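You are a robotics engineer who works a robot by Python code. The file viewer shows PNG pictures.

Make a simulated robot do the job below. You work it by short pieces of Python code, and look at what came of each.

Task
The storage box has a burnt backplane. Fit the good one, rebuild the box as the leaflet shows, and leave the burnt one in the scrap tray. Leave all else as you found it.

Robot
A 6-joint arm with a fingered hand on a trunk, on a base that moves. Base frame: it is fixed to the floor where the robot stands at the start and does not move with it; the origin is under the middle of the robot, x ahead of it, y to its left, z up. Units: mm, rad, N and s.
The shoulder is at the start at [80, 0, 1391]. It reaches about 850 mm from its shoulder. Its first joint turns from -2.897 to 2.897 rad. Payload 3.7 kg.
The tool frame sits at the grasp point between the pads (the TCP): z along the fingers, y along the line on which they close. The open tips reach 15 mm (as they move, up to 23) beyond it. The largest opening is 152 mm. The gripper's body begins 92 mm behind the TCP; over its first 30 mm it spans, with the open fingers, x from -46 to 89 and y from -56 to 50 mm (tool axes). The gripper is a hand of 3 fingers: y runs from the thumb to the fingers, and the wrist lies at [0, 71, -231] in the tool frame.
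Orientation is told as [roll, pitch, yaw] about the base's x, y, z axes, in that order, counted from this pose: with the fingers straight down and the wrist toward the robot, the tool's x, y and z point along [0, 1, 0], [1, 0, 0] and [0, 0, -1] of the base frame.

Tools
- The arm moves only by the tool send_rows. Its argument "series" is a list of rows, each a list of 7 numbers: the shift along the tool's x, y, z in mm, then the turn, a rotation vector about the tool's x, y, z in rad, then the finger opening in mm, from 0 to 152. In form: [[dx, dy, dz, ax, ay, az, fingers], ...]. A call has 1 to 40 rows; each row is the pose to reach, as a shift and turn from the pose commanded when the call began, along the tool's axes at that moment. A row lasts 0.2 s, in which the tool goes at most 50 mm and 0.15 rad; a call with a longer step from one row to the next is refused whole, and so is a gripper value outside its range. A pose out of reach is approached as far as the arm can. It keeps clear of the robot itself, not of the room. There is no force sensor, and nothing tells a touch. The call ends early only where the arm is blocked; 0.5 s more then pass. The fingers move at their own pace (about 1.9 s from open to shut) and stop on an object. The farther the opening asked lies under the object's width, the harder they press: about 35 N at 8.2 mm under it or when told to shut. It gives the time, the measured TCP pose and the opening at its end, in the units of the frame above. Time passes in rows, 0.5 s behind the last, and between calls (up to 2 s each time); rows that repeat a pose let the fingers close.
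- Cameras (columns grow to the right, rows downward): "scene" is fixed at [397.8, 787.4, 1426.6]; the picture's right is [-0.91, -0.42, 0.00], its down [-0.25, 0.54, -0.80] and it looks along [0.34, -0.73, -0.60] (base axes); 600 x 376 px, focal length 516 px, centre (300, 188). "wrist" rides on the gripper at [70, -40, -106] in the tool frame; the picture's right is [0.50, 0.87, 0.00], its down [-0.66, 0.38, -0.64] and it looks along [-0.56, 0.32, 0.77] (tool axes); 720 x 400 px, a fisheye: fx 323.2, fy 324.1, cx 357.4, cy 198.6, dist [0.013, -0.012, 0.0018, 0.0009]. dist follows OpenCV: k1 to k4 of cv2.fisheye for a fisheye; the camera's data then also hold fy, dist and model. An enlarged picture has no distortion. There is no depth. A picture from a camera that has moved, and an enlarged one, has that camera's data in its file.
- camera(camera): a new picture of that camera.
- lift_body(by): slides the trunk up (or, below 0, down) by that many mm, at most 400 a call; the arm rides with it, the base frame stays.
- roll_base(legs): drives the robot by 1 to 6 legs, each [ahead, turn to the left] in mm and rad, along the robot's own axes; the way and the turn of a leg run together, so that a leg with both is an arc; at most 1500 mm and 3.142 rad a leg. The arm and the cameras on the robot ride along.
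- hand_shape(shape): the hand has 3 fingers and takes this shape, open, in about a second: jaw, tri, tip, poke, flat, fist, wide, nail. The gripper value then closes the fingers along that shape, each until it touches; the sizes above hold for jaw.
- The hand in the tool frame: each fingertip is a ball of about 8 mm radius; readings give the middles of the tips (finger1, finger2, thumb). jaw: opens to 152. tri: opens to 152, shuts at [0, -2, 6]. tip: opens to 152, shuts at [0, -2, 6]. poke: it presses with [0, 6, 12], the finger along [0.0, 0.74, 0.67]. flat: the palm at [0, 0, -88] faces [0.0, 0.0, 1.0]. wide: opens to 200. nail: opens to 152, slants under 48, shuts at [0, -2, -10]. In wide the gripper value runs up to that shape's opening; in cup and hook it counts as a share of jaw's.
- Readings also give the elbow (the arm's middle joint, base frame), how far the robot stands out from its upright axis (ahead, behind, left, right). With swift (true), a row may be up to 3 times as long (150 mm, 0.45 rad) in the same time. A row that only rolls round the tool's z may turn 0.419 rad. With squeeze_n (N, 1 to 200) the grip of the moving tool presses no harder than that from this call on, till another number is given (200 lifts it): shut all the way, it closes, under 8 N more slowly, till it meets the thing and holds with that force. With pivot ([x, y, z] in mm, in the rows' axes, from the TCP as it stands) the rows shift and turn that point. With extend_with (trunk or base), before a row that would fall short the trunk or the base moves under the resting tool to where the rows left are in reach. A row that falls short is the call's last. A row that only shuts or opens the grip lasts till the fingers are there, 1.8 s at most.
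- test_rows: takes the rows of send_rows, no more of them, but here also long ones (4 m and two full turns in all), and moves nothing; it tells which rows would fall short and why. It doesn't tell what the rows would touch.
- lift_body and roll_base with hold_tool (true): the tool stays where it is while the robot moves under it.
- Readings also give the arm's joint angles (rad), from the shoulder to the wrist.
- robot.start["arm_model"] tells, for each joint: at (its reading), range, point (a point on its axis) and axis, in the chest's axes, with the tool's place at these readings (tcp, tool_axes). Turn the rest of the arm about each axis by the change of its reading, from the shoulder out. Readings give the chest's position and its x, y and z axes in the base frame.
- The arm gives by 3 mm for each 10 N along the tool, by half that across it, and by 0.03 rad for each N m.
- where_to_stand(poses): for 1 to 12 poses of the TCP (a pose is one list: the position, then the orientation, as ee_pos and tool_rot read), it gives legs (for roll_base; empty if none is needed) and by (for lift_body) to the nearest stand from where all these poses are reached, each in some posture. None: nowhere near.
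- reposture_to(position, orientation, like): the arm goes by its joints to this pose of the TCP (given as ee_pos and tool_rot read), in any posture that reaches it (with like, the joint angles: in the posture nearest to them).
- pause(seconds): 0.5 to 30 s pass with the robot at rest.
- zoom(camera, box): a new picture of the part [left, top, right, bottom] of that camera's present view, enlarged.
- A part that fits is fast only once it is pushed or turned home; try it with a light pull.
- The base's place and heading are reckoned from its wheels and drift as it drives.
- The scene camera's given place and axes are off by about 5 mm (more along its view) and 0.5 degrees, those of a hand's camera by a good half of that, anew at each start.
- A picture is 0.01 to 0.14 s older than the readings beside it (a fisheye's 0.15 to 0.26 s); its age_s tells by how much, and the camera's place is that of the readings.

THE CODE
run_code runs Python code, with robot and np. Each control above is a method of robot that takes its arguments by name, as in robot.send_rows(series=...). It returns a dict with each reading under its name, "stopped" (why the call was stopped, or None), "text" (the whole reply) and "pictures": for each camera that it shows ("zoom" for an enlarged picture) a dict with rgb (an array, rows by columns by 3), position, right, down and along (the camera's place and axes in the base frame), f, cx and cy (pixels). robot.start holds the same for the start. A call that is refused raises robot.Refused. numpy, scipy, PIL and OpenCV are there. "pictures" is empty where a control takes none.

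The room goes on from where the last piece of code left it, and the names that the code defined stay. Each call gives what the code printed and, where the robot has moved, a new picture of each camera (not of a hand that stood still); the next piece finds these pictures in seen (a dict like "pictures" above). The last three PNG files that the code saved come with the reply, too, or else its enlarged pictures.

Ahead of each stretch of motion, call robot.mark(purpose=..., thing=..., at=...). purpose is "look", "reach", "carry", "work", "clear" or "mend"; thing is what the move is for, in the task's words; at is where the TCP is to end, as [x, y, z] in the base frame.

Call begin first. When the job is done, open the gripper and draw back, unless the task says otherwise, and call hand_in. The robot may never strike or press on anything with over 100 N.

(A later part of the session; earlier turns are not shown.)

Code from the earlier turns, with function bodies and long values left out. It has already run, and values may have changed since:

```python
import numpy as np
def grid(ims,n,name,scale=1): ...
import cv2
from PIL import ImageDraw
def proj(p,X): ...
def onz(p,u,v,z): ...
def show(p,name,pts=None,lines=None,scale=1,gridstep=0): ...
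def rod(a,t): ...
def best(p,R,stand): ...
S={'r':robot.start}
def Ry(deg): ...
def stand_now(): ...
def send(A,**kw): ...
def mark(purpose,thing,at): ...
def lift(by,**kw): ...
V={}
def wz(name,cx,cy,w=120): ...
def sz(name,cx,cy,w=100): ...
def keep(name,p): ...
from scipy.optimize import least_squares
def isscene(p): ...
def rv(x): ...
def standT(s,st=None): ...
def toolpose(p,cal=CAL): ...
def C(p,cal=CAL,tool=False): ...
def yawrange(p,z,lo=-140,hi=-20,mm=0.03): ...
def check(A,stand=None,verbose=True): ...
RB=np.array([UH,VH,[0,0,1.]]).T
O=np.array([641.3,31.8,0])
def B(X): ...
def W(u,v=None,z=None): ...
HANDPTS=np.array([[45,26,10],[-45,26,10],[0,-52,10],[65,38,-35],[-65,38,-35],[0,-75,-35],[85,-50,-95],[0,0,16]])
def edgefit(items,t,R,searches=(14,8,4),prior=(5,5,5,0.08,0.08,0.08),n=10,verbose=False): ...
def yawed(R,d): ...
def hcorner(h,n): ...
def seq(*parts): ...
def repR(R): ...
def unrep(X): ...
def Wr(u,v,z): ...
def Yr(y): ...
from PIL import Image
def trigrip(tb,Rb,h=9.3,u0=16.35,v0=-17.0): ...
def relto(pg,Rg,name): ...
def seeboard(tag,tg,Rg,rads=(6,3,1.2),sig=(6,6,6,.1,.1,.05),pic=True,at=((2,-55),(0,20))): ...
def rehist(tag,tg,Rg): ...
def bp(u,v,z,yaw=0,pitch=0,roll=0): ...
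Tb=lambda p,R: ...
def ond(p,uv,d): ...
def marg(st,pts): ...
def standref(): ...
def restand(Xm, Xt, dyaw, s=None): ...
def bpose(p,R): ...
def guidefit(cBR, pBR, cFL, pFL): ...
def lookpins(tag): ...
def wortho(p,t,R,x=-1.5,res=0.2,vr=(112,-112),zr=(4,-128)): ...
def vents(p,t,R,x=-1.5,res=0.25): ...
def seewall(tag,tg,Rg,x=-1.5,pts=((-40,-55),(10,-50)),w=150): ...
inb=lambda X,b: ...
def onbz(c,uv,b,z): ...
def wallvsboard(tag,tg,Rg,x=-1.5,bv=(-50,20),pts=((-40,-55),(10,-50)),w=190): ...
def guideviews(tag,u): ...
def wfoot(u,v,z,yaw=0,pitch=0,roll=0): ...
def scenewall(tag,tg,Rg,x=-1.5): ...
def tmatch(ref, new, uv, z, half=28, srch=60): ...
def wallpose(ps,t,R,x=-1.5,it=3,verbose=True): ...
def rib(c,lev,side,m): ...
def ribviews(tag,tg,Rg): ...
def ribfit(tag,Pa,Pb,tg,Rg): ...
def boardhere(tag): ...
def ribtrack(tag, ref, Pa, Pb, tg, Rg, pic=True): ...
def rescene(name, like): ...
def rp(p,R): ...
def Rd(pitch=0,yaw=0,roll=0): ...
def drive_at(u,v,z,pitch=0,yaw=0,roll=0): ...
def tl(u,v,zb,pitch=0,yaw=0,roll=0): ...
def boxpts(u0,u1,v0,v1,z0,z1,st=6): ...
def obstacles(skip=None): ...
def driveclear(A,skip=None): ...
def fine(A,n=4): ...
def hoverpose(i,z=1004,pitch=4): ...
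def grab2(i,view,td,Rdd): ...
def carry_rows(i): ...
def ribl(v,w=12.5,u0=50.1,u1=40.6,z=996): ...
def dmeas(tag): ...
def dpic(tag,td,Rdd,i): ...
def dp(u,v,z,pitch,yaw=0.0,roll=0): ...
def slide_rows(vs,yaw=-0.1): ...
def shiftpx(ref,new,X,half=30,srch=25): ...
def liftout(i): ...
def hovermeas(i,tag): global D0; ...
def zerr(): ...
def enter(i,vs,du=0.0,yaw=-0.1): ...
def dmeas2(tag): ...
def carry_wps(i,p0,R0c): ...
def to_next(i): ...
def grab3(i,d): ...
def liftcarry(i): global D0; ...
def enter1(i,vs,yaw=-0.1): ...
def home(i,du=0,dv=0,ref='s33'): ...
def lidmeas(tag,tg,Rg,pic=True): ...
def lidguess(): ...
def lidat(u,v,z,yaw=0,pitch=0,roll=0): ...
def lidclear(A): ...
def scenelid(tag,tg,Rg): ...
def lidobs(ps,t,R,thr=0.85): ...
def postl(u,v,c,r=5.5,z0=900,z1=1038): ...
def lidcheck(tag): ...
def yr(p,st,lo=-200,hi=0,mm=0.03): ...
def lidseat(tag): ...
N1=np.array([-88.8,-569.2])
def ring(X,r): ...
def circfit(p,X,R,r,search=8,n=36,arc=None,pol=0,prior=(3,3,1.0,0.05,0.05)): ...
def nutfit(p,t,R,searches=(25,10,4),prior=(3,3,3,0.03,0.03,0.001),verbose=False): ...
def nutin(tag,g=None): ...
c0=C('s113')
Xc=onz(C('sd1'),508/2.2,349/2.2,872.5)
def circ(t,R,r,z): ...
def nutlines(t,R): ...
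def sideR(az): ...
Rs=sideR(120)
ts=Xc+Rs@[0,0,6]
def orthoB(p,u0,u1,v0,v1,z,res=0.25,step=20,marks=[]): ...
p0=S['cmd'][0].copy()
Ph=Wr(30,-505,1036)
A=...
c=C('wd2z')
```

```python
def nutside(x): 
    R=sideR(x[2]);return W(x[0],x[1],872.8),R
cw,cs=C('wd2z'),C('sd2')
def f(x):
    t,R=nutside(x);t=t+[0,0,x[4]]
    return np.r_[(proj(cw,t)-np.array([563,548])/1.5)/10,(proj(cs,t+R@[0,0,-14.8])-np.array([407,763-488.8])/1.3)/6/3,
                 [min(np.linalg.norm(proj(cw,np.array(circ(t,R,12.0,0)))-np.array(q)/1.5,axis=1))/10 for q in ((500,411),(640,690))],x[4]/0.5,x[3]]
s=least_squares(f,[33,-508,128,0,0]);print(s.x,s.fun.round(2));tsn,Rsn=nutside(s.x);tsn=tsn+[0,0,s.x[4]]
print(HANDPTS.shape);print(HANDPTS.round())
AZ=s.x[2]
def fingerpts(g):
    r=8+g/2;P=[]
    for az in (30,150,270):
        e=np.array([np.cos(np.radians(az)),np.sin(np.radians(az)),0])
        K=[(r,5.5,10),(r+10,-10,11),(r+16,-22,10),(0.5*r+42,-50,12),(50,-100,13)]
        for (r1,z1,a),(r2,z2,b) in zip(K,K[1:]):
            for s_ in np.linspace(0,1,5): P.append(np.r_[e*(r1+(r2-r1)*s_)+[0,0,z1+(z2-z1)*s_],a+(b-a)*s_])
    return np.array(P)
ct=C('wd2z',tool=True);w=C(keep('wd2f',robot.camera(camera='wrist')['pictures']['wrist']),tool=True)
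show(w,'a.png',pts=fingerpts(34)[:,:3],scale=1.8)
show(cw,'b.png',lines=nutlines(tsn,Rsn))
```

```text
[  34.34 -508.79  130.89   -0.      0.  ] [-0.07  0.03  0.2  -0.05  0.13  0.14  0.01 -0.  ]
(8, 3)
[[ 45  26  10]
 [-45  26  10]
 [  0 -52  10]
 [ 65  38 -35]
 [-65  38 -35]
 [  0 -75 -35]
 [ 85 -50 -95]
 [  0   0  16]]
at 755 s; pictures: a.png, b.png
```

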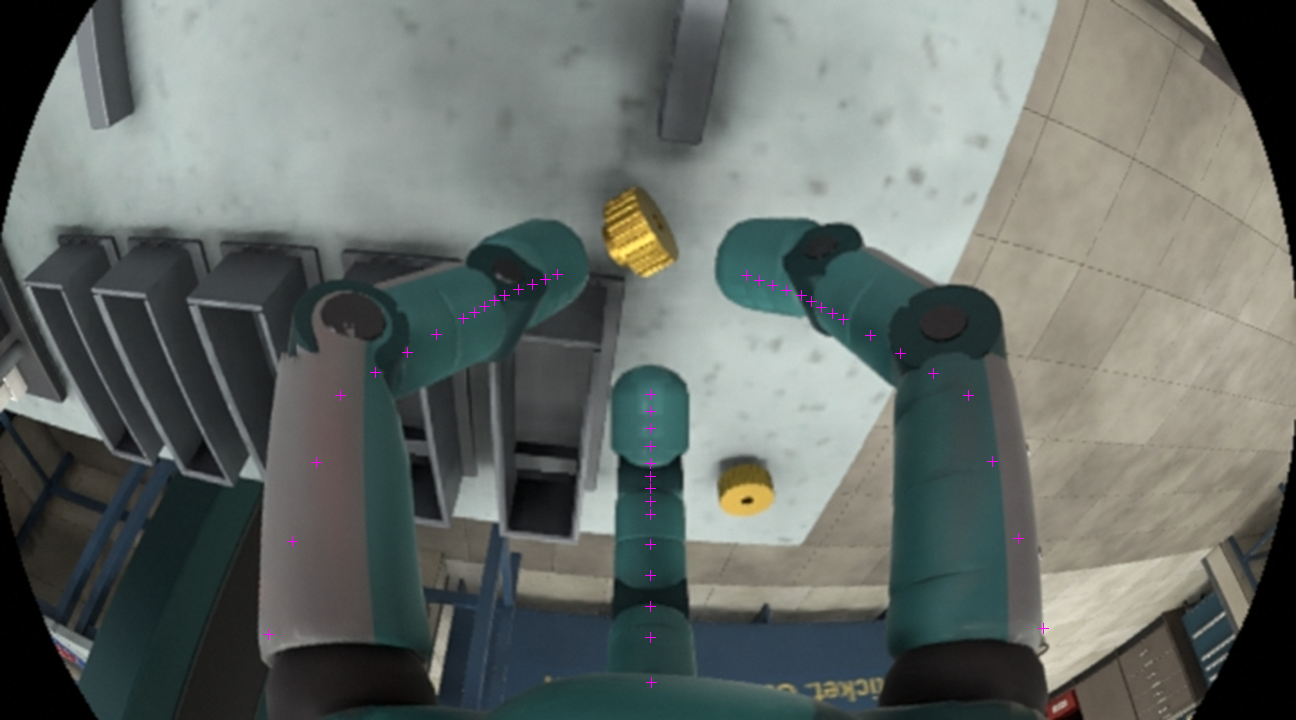

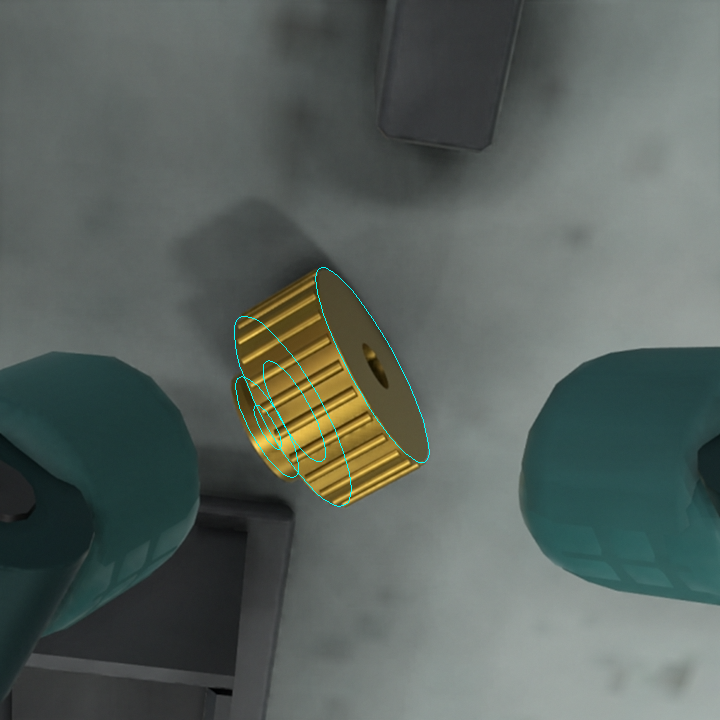

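```python
rc=B(onz(cw,491,150,876));rc2=B(onz(cw,379,135,876));print(rc,rc2)
OB2={'rail':boxpts(rc[0],rc[0]+60,rc[1],rc2[1],861,876,2),'H5':boxpts(-60,4.65,-497,-464,861,893.7,2),'flange':boxpts(-60,8.6,-501.5,-460,860,863.8,2)}
def fclear(p,R,g):
    F=fingerpts(g);X=(F[:,:3]@R.T+p-O)@RB;out={}
    for k,Q in OB2.items():
        d=np.linalg.norm(X[:,None]-Q[None],axis=2).min(1)-F[:,3];out[k]=round(float(d.min()),1)
    out['bench']=round(float((X[:,2]-F[:,3]).min()-860.5),1);return out
for yw in (-115,-110,-106):
    for u,v in ((29.1,-503),(29.1,-504.5),(28.5,-505.5)):
        print(yw,u,v,fclear(W(u,v,877),Ry(yw),32))
YN=-110;dN=RB@[np.cos(np.radians(YN+60+6.3+180)),np.sin(np.radians(YN+60+6.3+180)),0]
axN=np.cross([0,0,1.],dN)
for u,v in ((25,-565),(20,-568)):
    Rt=rod(axN,np.radians(35))@Ry(YN)
    print(u,v,fclear(W(u,v,882),Rt,20),fclear(W(u,v,886),Rt,44),best(Wr(u,v,882),repR(Rt),stand_now()))
```

```text
[  60.9  -516.18  876.  ] [  60.7  -504.82  876.  ]
-115 29.1 -503 {'rail': 5.2, 'H5': 0.7, 'flange': -0.1, 'bench': 1.0}
-115 29.1 -504.5 {'rail': 6.0, 'H5': 2.2, 'flange': 0.9, 'bench': 1.0}
-115 28.5 -505.5 {'rail': 7.1, 'H5': 3.2, 'flange': 1.6, 'bench': 1.0}
-110 29.1 -503 {'rail': 2.7, 'H5': 2.8, 'flange': 1.3, 'bench': 1.0}
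-110 29.1 -504.5 {'rail': 3.6, 'H5': 4.3, 'flange': 2.4, 'bench': 1.0}
-110 28.5 -505.5 {'rail': 4.6, 'H5': 5.3, 'flange': 3.2, 'bench': 1.0}
-106 29.1 -503 {'rail': 0.9, 'H5': 4.5, 'flange': 2.5, 'bench': 1.0}
-106 29.1 -504.5 {'rail': 1.6, 'H5': 5.9, 'flange': 3.7, 'bench': 1.0}
-106 28.5 -505.5 {'rail': 2.7, 'H5': 6.9, 'flange': 4.5, 'bench': 1.0}
25 -565 {'rail': 26.6, 'H5': 9.1, 'flange': 28.4, 'bench': 1.8} {'rail': 19.0, 'H5': 10.9, 'flange': 26.5, 'bench': 2.4} (array([-0.67,  0.47,  0.  ,  1.36,  0.55, -1.53,  1.07]), np.float64(0.4752959086302986))
20 -568 {'rail': 32.3, 'H5': 6.4, 'flange': 28.1, 'bench': 1.8} {'rail': 24.5, 'H5': 7.4, 'flange': 25.2, 'bench': 2.4} (array([-0.66,  0.46,  0.  ,  1.37,  0.56, -1.54,  1.06]), np.float64(0.4647692802678285))
at 755 s; pictures: none, as the robot has not moved
```

```python
YN=-111;G=W(29.2,-504.6,877)
pc,Rc=relto(G+[0,0,14],Ry(YN),'wd2z')
A=seq(('m',[(pc+[0,0,9],Rc,34)],dict(v=10,w=0.07)),('m',[(pc+[0,0,0.4],)],dict(v=6,ease=False)),('m',[(pc,)]));assert check(A);send(A)
wz('wd3z',362,160,150);cw=C('wd3z')
show(cw,'a.png',lines=nutlines(tsn,Rsn)+[[hcorner(5,n) for n in('FL','BL','BR','FR')]],pts=[W(*rc)],scale=1.4);print(B(toolpose(V['wd3z'])[0]))
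```

```text
rows 6 min margin 0.23 at 0 max joint step 0.10
t 755.9  pos [ 628.5 -463.1  890.3] yaw -110.2 err [-0.6 -1.8  0.7] [-0.  -0.1  0.1] gap 33.3 trunk 1346.8
[  30.22 -504.46  890.92]
at 756 s; pictures: scene, wrist, a.png
```

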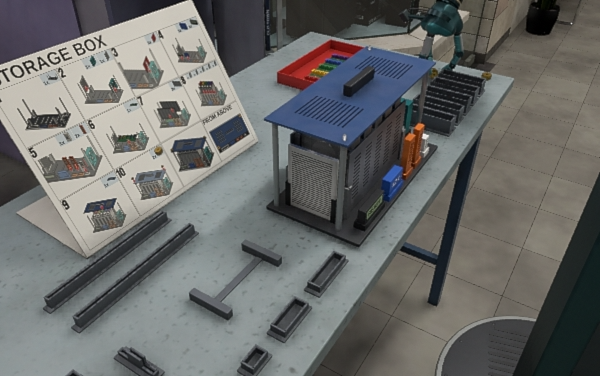

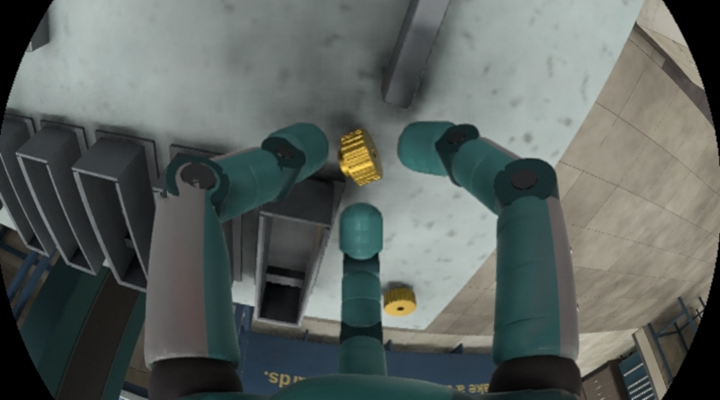

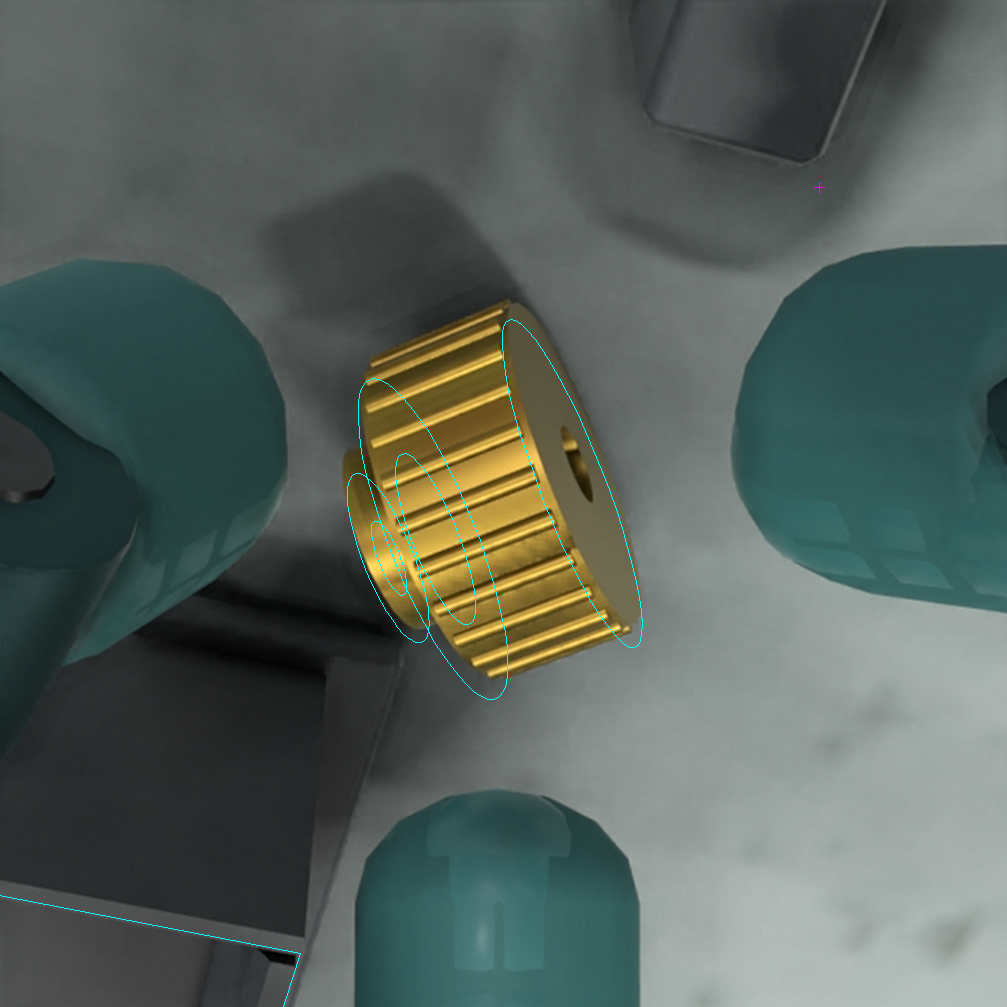

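```python
p0,Rc=S['cmd'][0].copy(),S['cmd'][1].copy();d=repR(RB)@np.array([0.8,0,-14.6])
send([(p0+d*s_,Rc,34) for s_ in (0.4,0.75,1.0)]+[(p0+d,Rc,6),(p0+d,Rc,6)],squeeze_n=12)
wz('wd4z',362,180,130);cw=C('wd4z');show(cw,'a.png',scale=1.4);print(S['r']['fingertips'])
sz('sd4',*proj(c0,W(30,-505,880)),40);show(V['sd4'],'b.png',scale=1.6)
```

```text
t 758.0  pos [ 627.1 -463.1  876.6] yaw -110.3 err [-2.8 -1.8  1.6] [-0.  -0.1  0. ] gap 15.0 trunk 1346.8
[[14.3, 8.6, 6.5], [-11.5, 6.7, 5.7], [-0.1, -12.1, 5.3]]
at 758 s; pictures: scene, wrist, a.png, b.png
```

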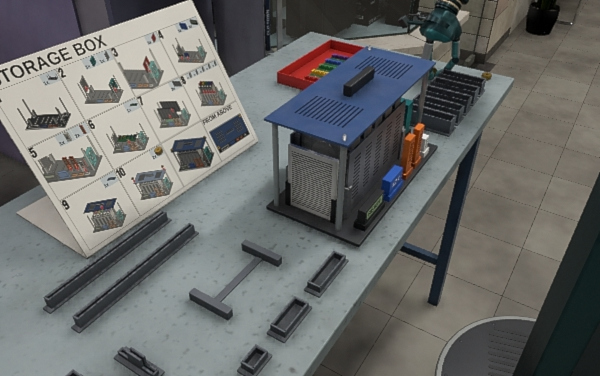

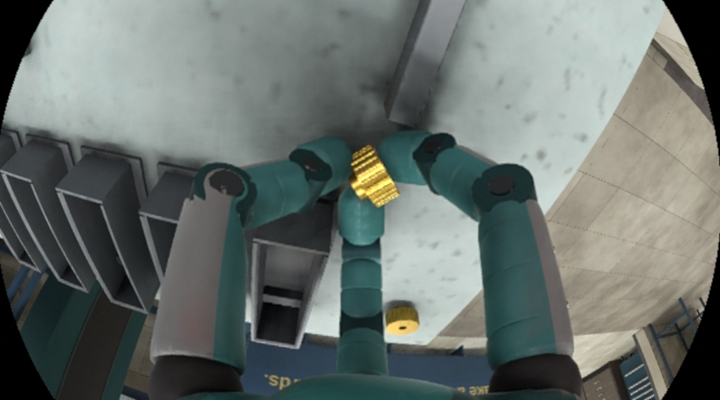

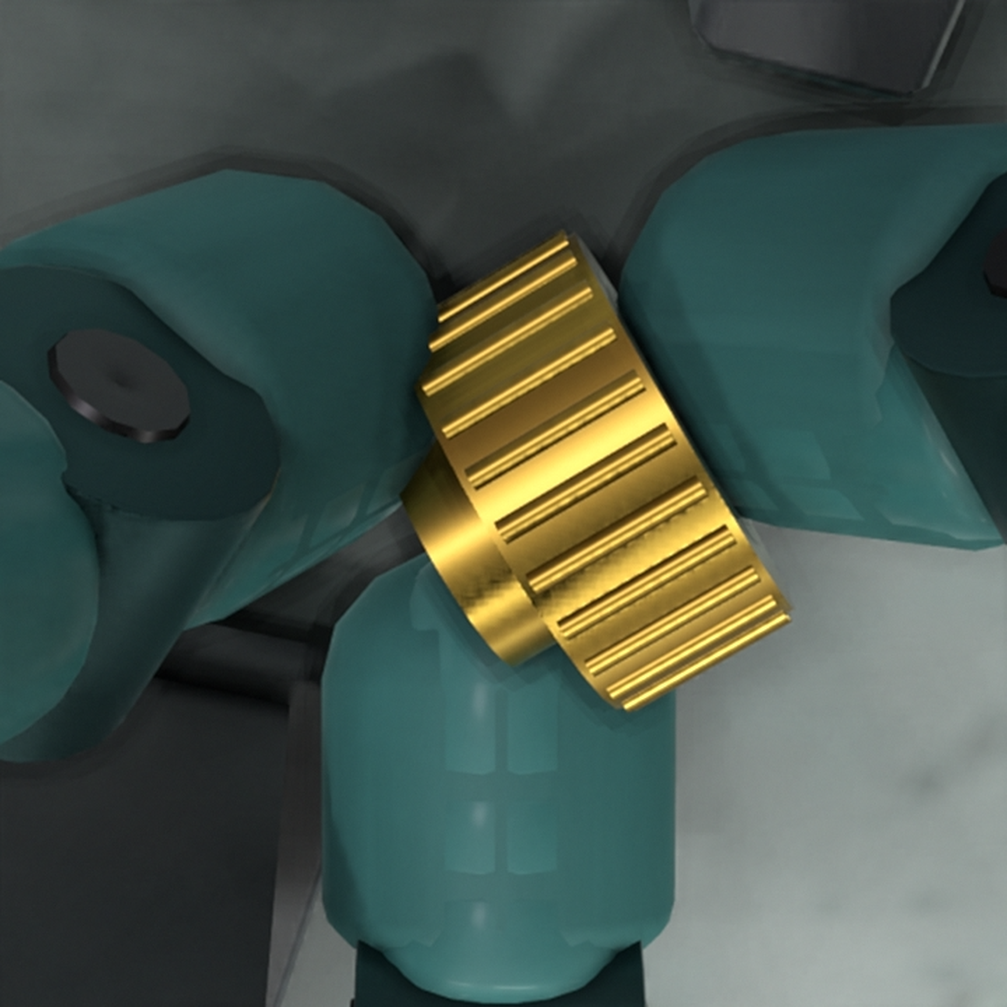

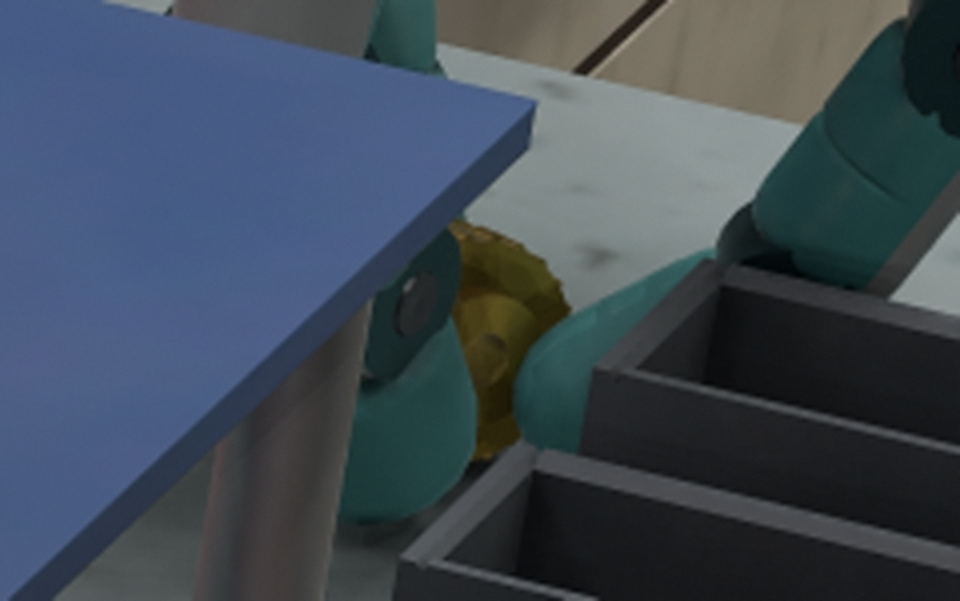

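```python
def sidefit(view,pts,t0,R0_,sc=1.4):
    # pts: (pixel, radius, z) points on silhouettes of the nut's circles
    p=C(view,tool=True)
    def f(x):
        t=t0+x[:3];R=rv(x[3:])@R0_;r=[]
        for q,rad,z in pts:
            a=np.linspace(0,2*np.pi,721);Q=t+np.c_[rad*np.cos(a),rad*np.sin(a),np.full(721,z)]@R.T
            r.append(np.linalg.norm(proj(p,Q)-np.array(q)/sc,axis=1).min()/3)
        return np.r_[r,x[:3]/4,x[3:]/0.15]
    s=least_squares(f,np.zeros(6),x_scale=[1,1,1,.05,.05,.05],diff_step=None);print(s.fun.round(1));return t0+s.x[:3],rv(s.x[3:])@R0_
e1=np.array([0.866,0.5,0]);Rh0=np.c_[np.cross([0,0,-1.],e1),[0,0,-1.],e1]
pts=[((567,231),12.1,0),((790,615),12.1,0),((654,390),12.1,0),((720,500),12.1,0),((622,712),12.1,-10.8),((418,385),12.1,-10.8),((490,535),12.1,-10.8),((555,640),12.1,-10.8),((403,493),6.5,-14.8),((515,664),6.5,-14.8),((455,592),6.5,-14.8)]
tn,Rn_=sidefit('wd4z',pts,e1*8+[0,0,3],Rh0);print(tn,Rn_[:,2],'centre',tn-5.4*Rn_[:,2])
show(C('wd4z',tool=True),'a.png',lines=nutlines(tn,Rn_),scale=1.2)
```

```text
[ 1.4  0.8  0.4  0.1  0.3  1.8  0.6  1.   0.6  1.5  1.8  0.9  0.2 -0.3  0.5 -1.8  0.1]
[10.46  4.89  1.68] [0.83 0.5  0.26] centre [6.   2.18 0.27]
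at 758 s; pictures: a.png
```

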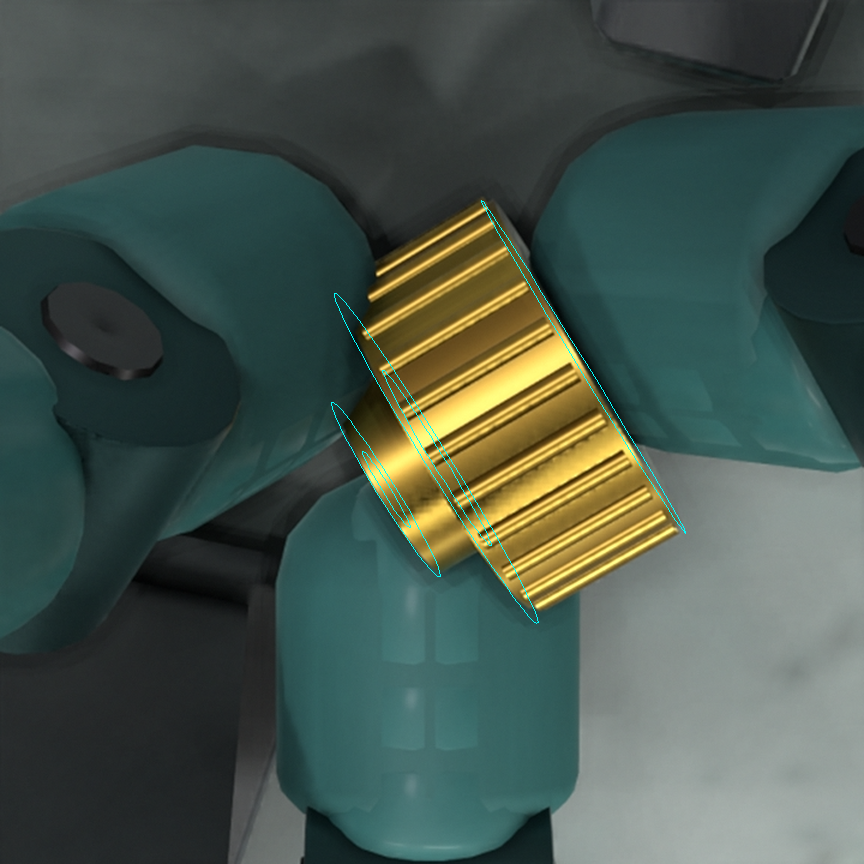

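```python
p0,Rc=S['cmd'][0].copy(),S['cmd'][1].copy();RBr=repR(RB)
Pd=np.r_[Wr(10,-568,0)[:2],p0[2]]
A=seq(('m',[(p0+[0,0,5]+RBr@[0,-3,0],)],dict(v=4,ease=False)),('m',[(p0+[0,0,7]+RBr@[-1,-26,0],yawed(Rc,-6)),(Pd+[0,0,7],Yr(-156))],dict(v=14,w=0.11,blend=0.4)),('m',[(Pd+[0,0,0.3],)],dict(v=3.5,ease=False)),('m',[(Pd,)]))
assert check(A);print([min(fclear(unrep(p),standT(5)[0]@R,14).values()) for p,R,g in A])
mark('mend','nut',Pd);send(A)
wz('wd5z',362,180,130);print(S['r']['fingertips']);show(C('wd5z',tool=True),'a.png',lines=nutlines(tn,Rn_))
sz('sd5',*proj(c0,W(10,-568,875)),40);show(V['sd5'],'b.png',scale=1.6)
```

```text
rows 15 min margin 0.29 at 3 max joint step 0.15
[1.5, 4.0, 4.5, 5.5, 6.0, 6.0, 6.0, 6.0, 6.0, 6.0, 6.0, 6.0, 2.7, -0.7, -1.0]
t 761.5  pos [ 602.3 -526.   876.7] yaw -155.2 err [ 0.5 -1.2  1.7] [-0.1 -0.4  0.1] gap 15.7 trunk 1346.8
[[14.4, 8.7, 5.1], [-11.5, 6.7, 5.7], [-0.1, -12.1, 5.3]]
at 761 s; pictures: scene, wrist, a.png, b.png
```

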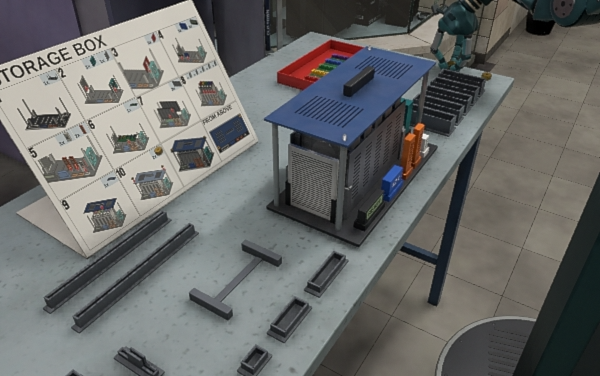

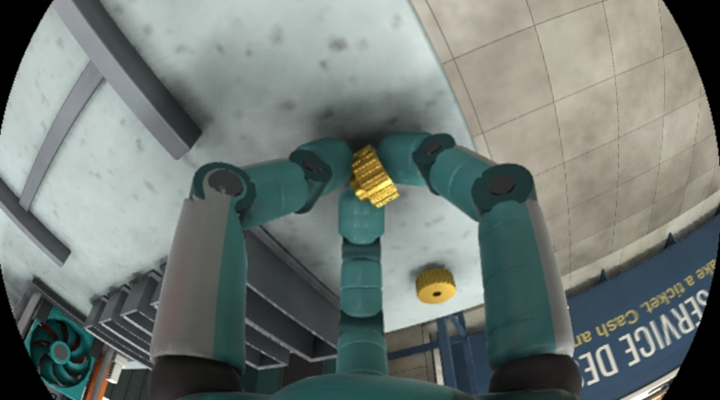

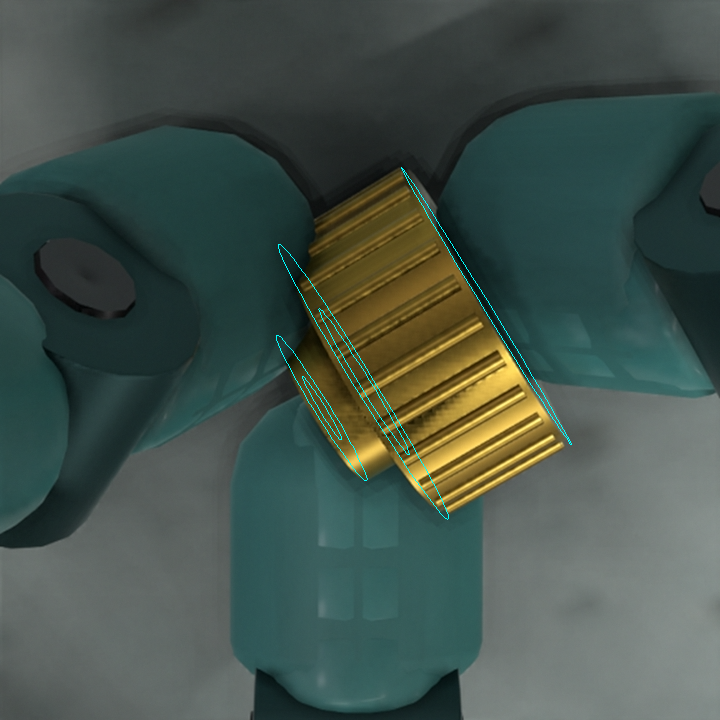

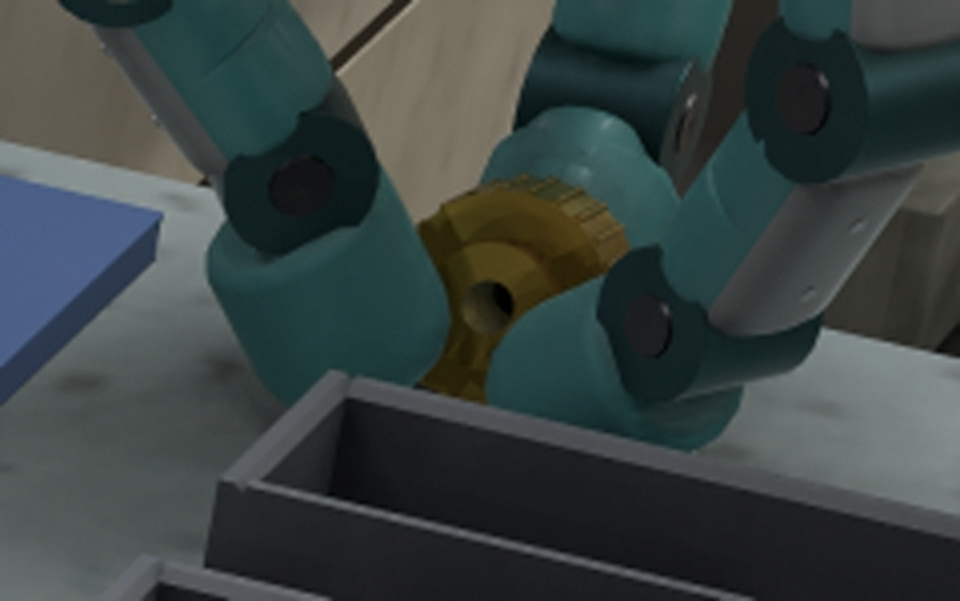

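```python
p0,Rc=S['cmd'][0].copy(),S['cmd'][1].copy()
send([(p0+RBr@[0,dv,0],Rc,g) for dv,g in ((0,14),(0.5,18),(1.5,22),(3,26),(3,26))])
wz('wd6z',362,180,130);print(S['r']['fingertips']);show(C('wd6z',tool=True),'a.png',lines=nutlines(tn,Rn_))
sz('sd6',*proj(c0,W(10,-568,875)),40);show(V['sd6'],'b.png',scale=1.6)
```

```text
t 763.0  pos [ 600.7 -524.   876.4] yaw -155.2 err [-1.4 -2.1  1.4] [-0.1 -0.4  0.1] gap 27.0 trunk 1346.8
[[18.6, 11.6, 5.2], [-16.9, 10.6, 4.9], [0.1, -19.2, 5.2]]
at 763 s; pictures: scene, wrist, a.png, b.png
```

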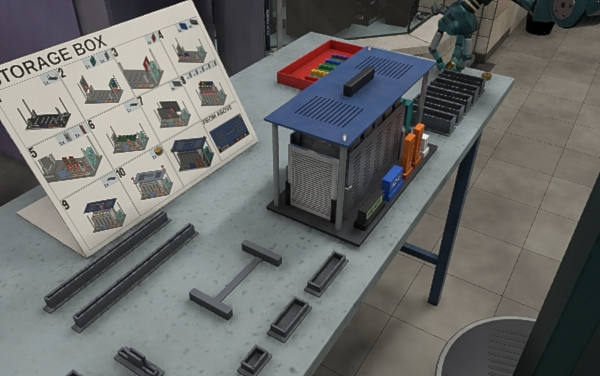

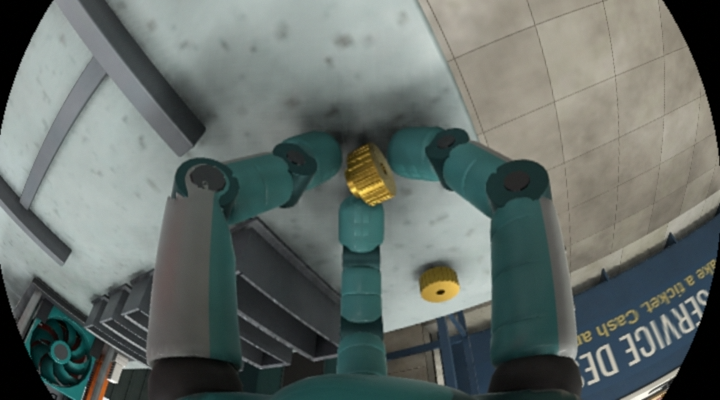

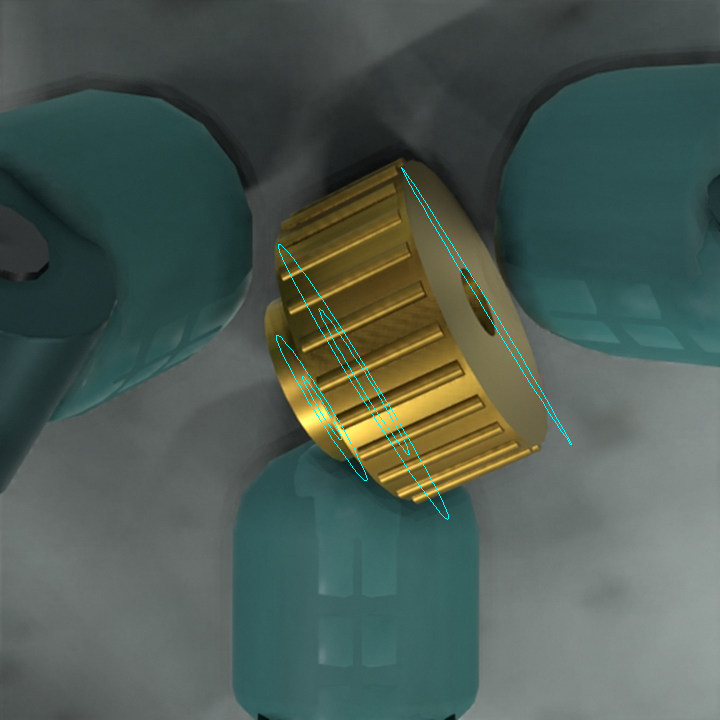

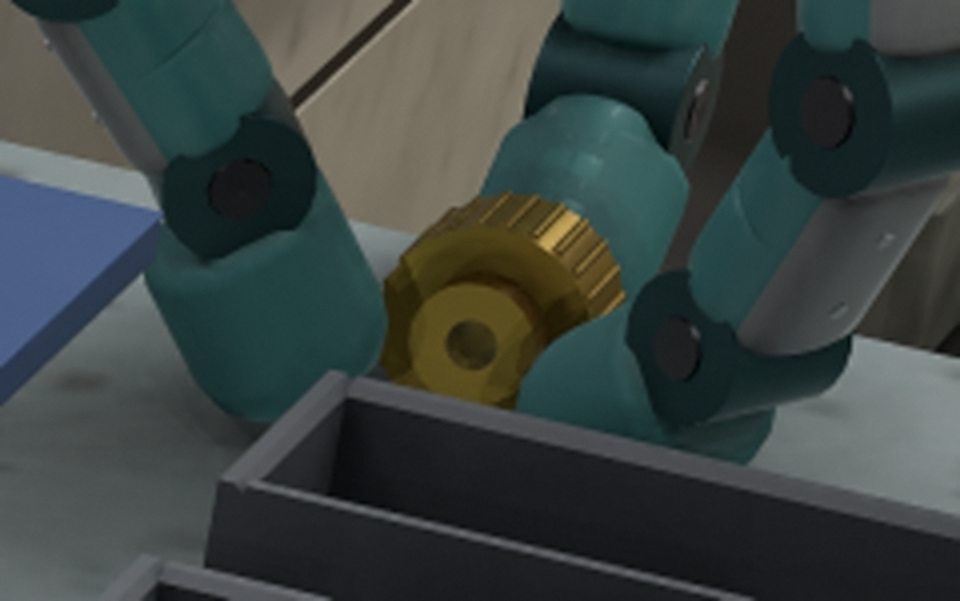

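```python
c=C('wd6z');tp,Rp=toolpose(V['wd6z']);Tn=onz(c,479,302,872.8);e=Rp@e1;e[2]=0;e/=np.linalg.norm(e);lat=np.cross([0,0,1.],e)
a,b=(Tn-tp)@e,(Tn-tp)@lat;print('face ahead',a,'lateral',b,B(Tn))
er,lr=repR(np.eye(3))@e,repR(np.eye(3))@lat
p0,Rc=S['cmd'][0].copy(),S['cmd'][1].copy();gap=32-9.75-a   # free way with g=48
def P_(adv,up): return p0-er*adv+lr*b+[0,0,up]
A=[(P_(0,2),Rc,38),(P_(gap*0.35,6.5),Rc,48),(P_(gap-2,10),Rc,48),(P_(gap+1,11),Rc,48),(P_(gap+5,13.3),Rc,48),(P_(gap+9,15.7),Rc,48),(P_(gap+13,18),Rc,48),(P_(gap+15,20),Rc,48),(P_(gap+15,20.4),Rc,48)]
assert check(A);print(gap,fclear(unrep(A[-1][0]),standT(5)[0]@Rc,48));send(A)
wz('wd7z',362,160,150);show(C('wd7z'),'a.png')
sz('sd7',*proj(c0,W(10,-555,875)),50);show(V['sd7'],'b.png',scale=1.6)
```

```text
face ahead 10.715555401185554 lateral 0.40381785985450513 [   9.04 -577.93  872.8 ]
rows 9 min margin 0.51 at 8 max joint step 0.04
11.534444598814446 {'rail': 17.6, 'H5': 12.5, 'flange': 23.6, 'bench': 19.4}
t 764.9  pos [ 602.5 -498.5  896.1] yaw -155.2 err [-2.4 -3.   0.7] [-0.1 -0.4  0.1] gap 47.1 trunk 1346.8
at 765 s; pictures: scene, wrist, a.png, b.png
```

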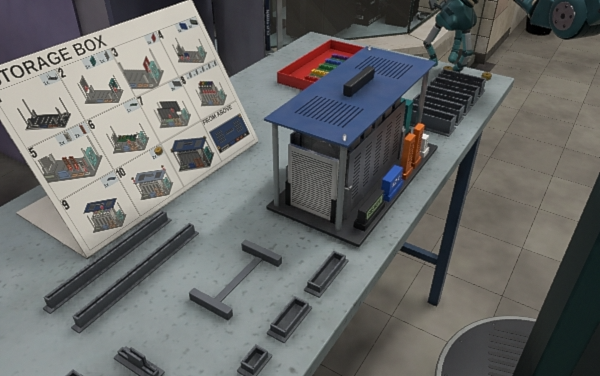

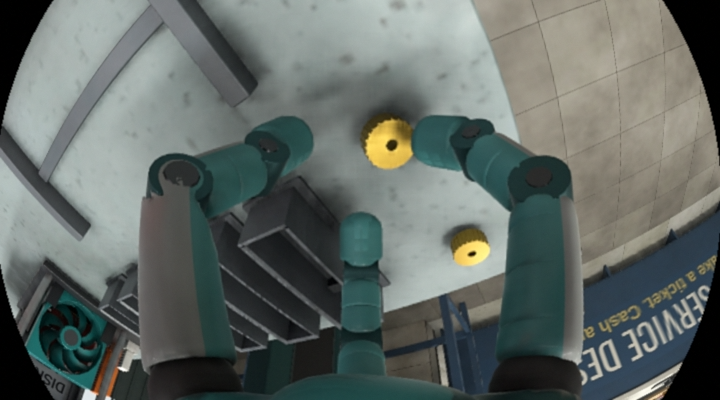

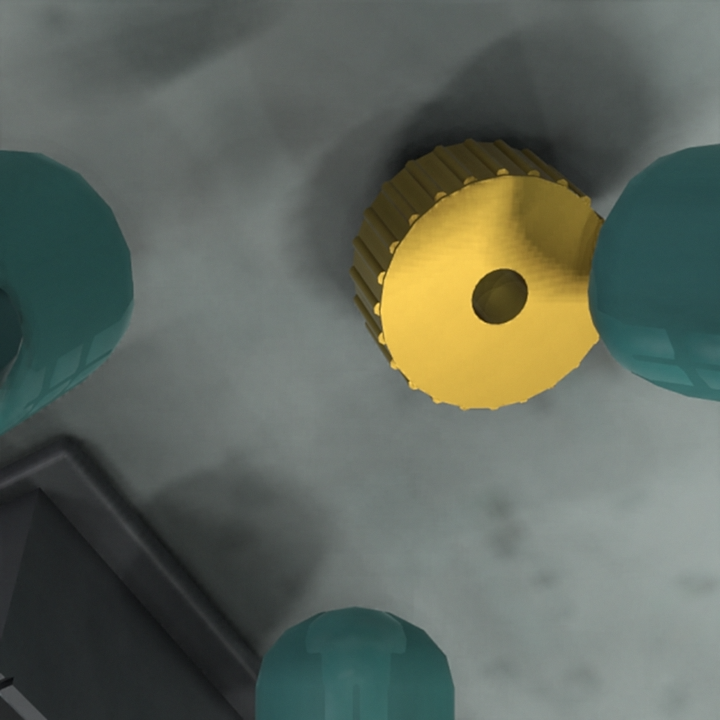

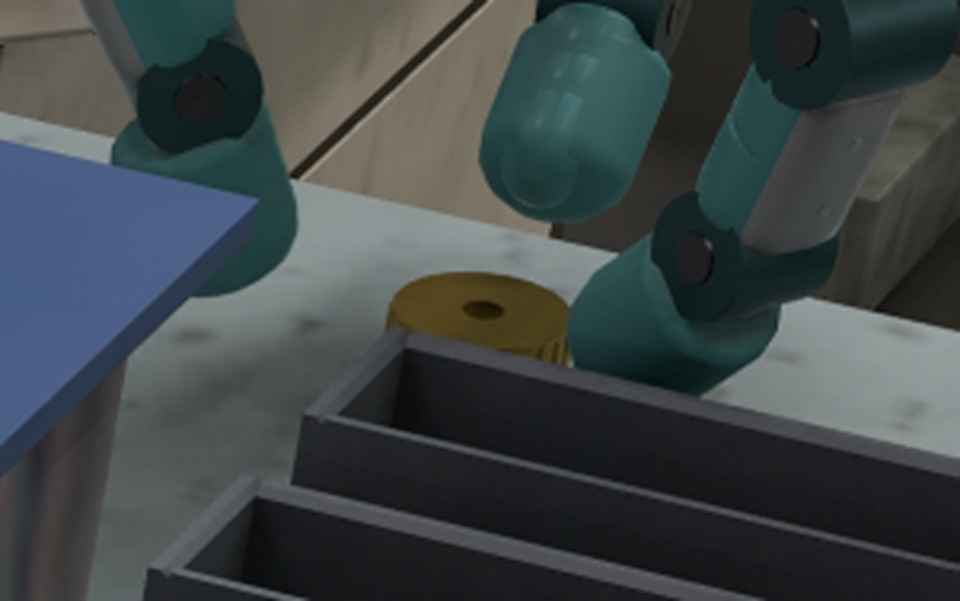

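```python
def resample(name,like):
    a,b=C(name,tool=True),C(like,tool=True);h,w=b['rgb'].shape[:2];X,Y=np.meshgrid(np.arange(w)+.5,np.arange(h)+.5)
    D=b['along']+((X-b['cx'])/b['f'])[...,None]*b['right']+((Y-b['cy'])/b['f'])[...,None]*b['down']
    uv=proj(a,b['position']+500*D.reshape(-1,3)).astype(np.float32)-.5
    return cv2.remap(a['rgb'],uv[:,0].reshape(h,w),uv[:,1].reshape(h,w),cv2.INTER_CUBIC)
resample_view=resample;del resample
print([(k,V[k]['t']) for k in V if 20<V[k]['t']<225 and not isscene(V[k])])
print('resample' in globals())
```

```text
[('w3nut', 20.1), ('w3slot', 20.1), ('w3brd', 20.1), ('w3hand', 20.1), ('w3f', 20.1), ('w4nut', 23.1), ('w5nut', 25.4), ('w6nut', 26.5), ('w6z', 26.5), ('w7nut', 29.6), ('w8nut', 32.6), ('w9nut', 99.5), ('w10', 100.2), ('w11', 128.6), ('w11h', 128.6), ('w11full', 128.6), ('w12', 130.7), ('w13', 133.3), ('w14', 136.5), ('w14h', 136.5), ('w14l', 136.5), ('w15', 138.7), ('w16', 141.1), ('w17', 215.9), ('w18', 221.7), ('w18n', 221.7), ('w18r', 221.7), ('w18full', 221.7)]
False
at 765 s; pictures: none, as the robot has not moved
```

```python
ims=[]
for n in ('w12','w17','w18n','wn2g'):
    im=dict(C('wn2g',tool=True));im['rgb']=resample_view(n,'wn2g')
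    ims.append(show(im,None,lines=[ring(np.array([0,0,2.]),12),ring(np.array([0,0,2.]),2.85)]))
grid(ims,2,'a.png',0.9)
def nutfit2(view,t0,verbose=True):
    p=C(view,tool=True)
    def poly(r,n): 
        a=np.linspace(0,2*np.pi,n+1);return [((r*np.cos(x),r*np.sin(x),0),(r*np.cos(y),r*np.sin(y),0)) for x,y in zip(a,a[1:])]
    t,R,e=edgefit([(p,poly(2.87,24))],np.array(t0,float),np.eye(3),searches=(25,10,4),prior=(3,3,0.05,0.001,0.001,0.001),n=1)
    return t,e
for n in ('w12','w17','w18n','wn2g'): print(n,*nutfit2(n,[0,0,2]))
```

```text
w12 [-0.03 -0.09  2.  ] (0.12, 24, 24)
w17 [-1.17  2.26  1.99] (0.78, 20, 24)
w18n [0. 0. 2.] (nan, 0, 0)
wn2g [0.   1.16 1.99] (0.62, 24, 24)
at 765 s; pictures: a.png
```

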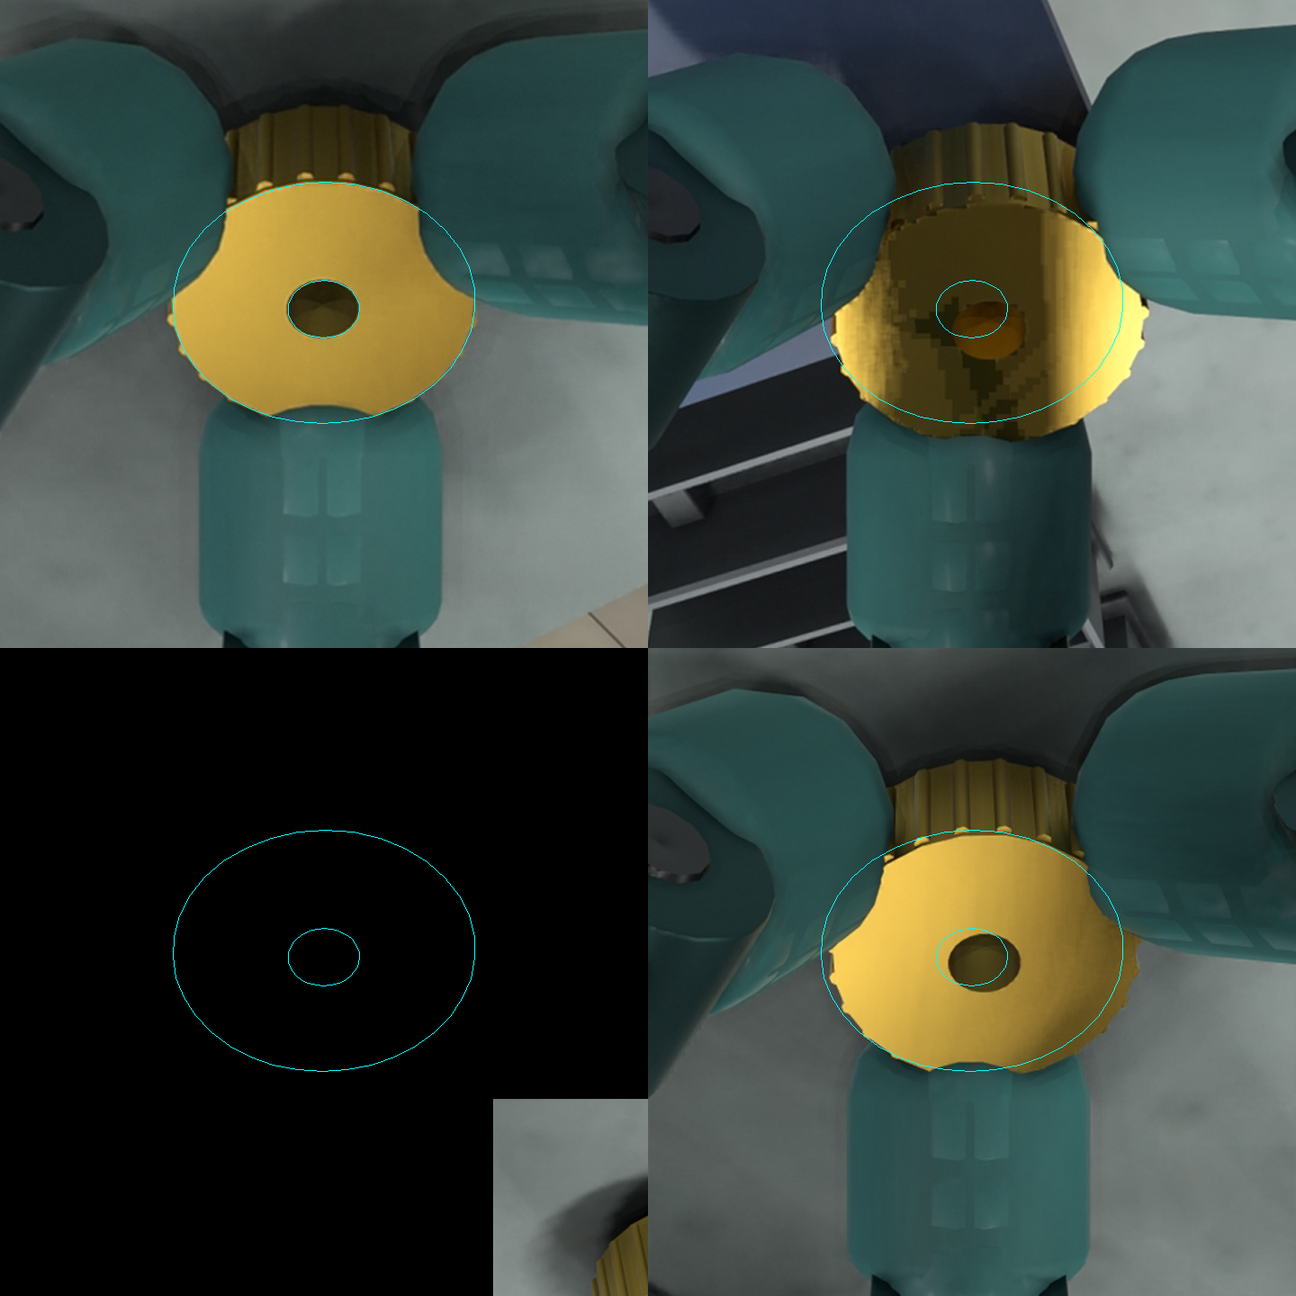

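```python
c=C('wd7z');Xn=onz(c,499.5,296,874.6);tp,Rp=toolpose(V['wd7z']);print(B(Xn),B(tp))
pc=S['cmd'][0]+repR(np.eye(3))@(np.r_[Xn[:2],884]-tp);Rc=S['cmd'][1]
mark('reach','nut',pc-[0,0,8])
A=seq(('m',[(np.r_[pc[:2],893],Rc,38)],dict(v=9,ease=False)),('m',[(pc+[0,0,0.4],Rc,34)],dict(v=5,ease=False)),('m',[(pc,)]));assert check(A);send(A)
def nutsee(tag,ztop,guess):
    wz(tag,362,170,120);p=C(tag)
    a=np.linspace(0,2*np.pi,25);H=[((2.87*np.cos(x),2.87*np.sin(x),0),(2.87*np.cos(y),2.87*np.sin(y),0)) for x,y in zip(a,a[1:])]
    im=p['rgb'].astype(float);best_=None
    for dx in (-2,0,2):
        for dy in (-2,0,2):
            t,R,e=edgefit([(p,H)],np.r_[guess[:2]+[dx,dy],ztop],np.eye(3),searches=(20,8,4),prior=(3,3,0.02,0.001,0.001,0.001),n=1)
            if best_ is None or (e[1],-e[0])>(best_[1][1],-best_[1][0]): best_=(t,e)
    t,e=best_;tp,Rp=toolpose(V[tag]);print('nut',B(t).round(1),'tcp',B(tp).round(1),'nut in tool',(Rp.T@(t-tp)).round(1),e)
    show(p,'a.png',lines=[ring(t,12),ring(t,2.87)]);return t,tp
Xn,tp=nutsee('wd8z',874.6,Xn)
```

```text
[   6.45 -556.74  874.6 ] [   7.79 -541.43  896.55]
rows 5 min margin 0.52 at 0 max joint step 0.03
t 766.4  pos [ 600.  -512.7  883.1] yaw -155.2 err [-2.1 -2.1  0.2] [ 0.  -0.3  0.1] gap 33.6 trunk 1346.8
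nut [   8.9 -553.1  874.6] tcp [   6.9 -556.2  883.3] nut in tool [-1.7 -3.2  8.7] (0.11, 24, 24)
at 766 s; pictures: scene, wrist, a.png
```

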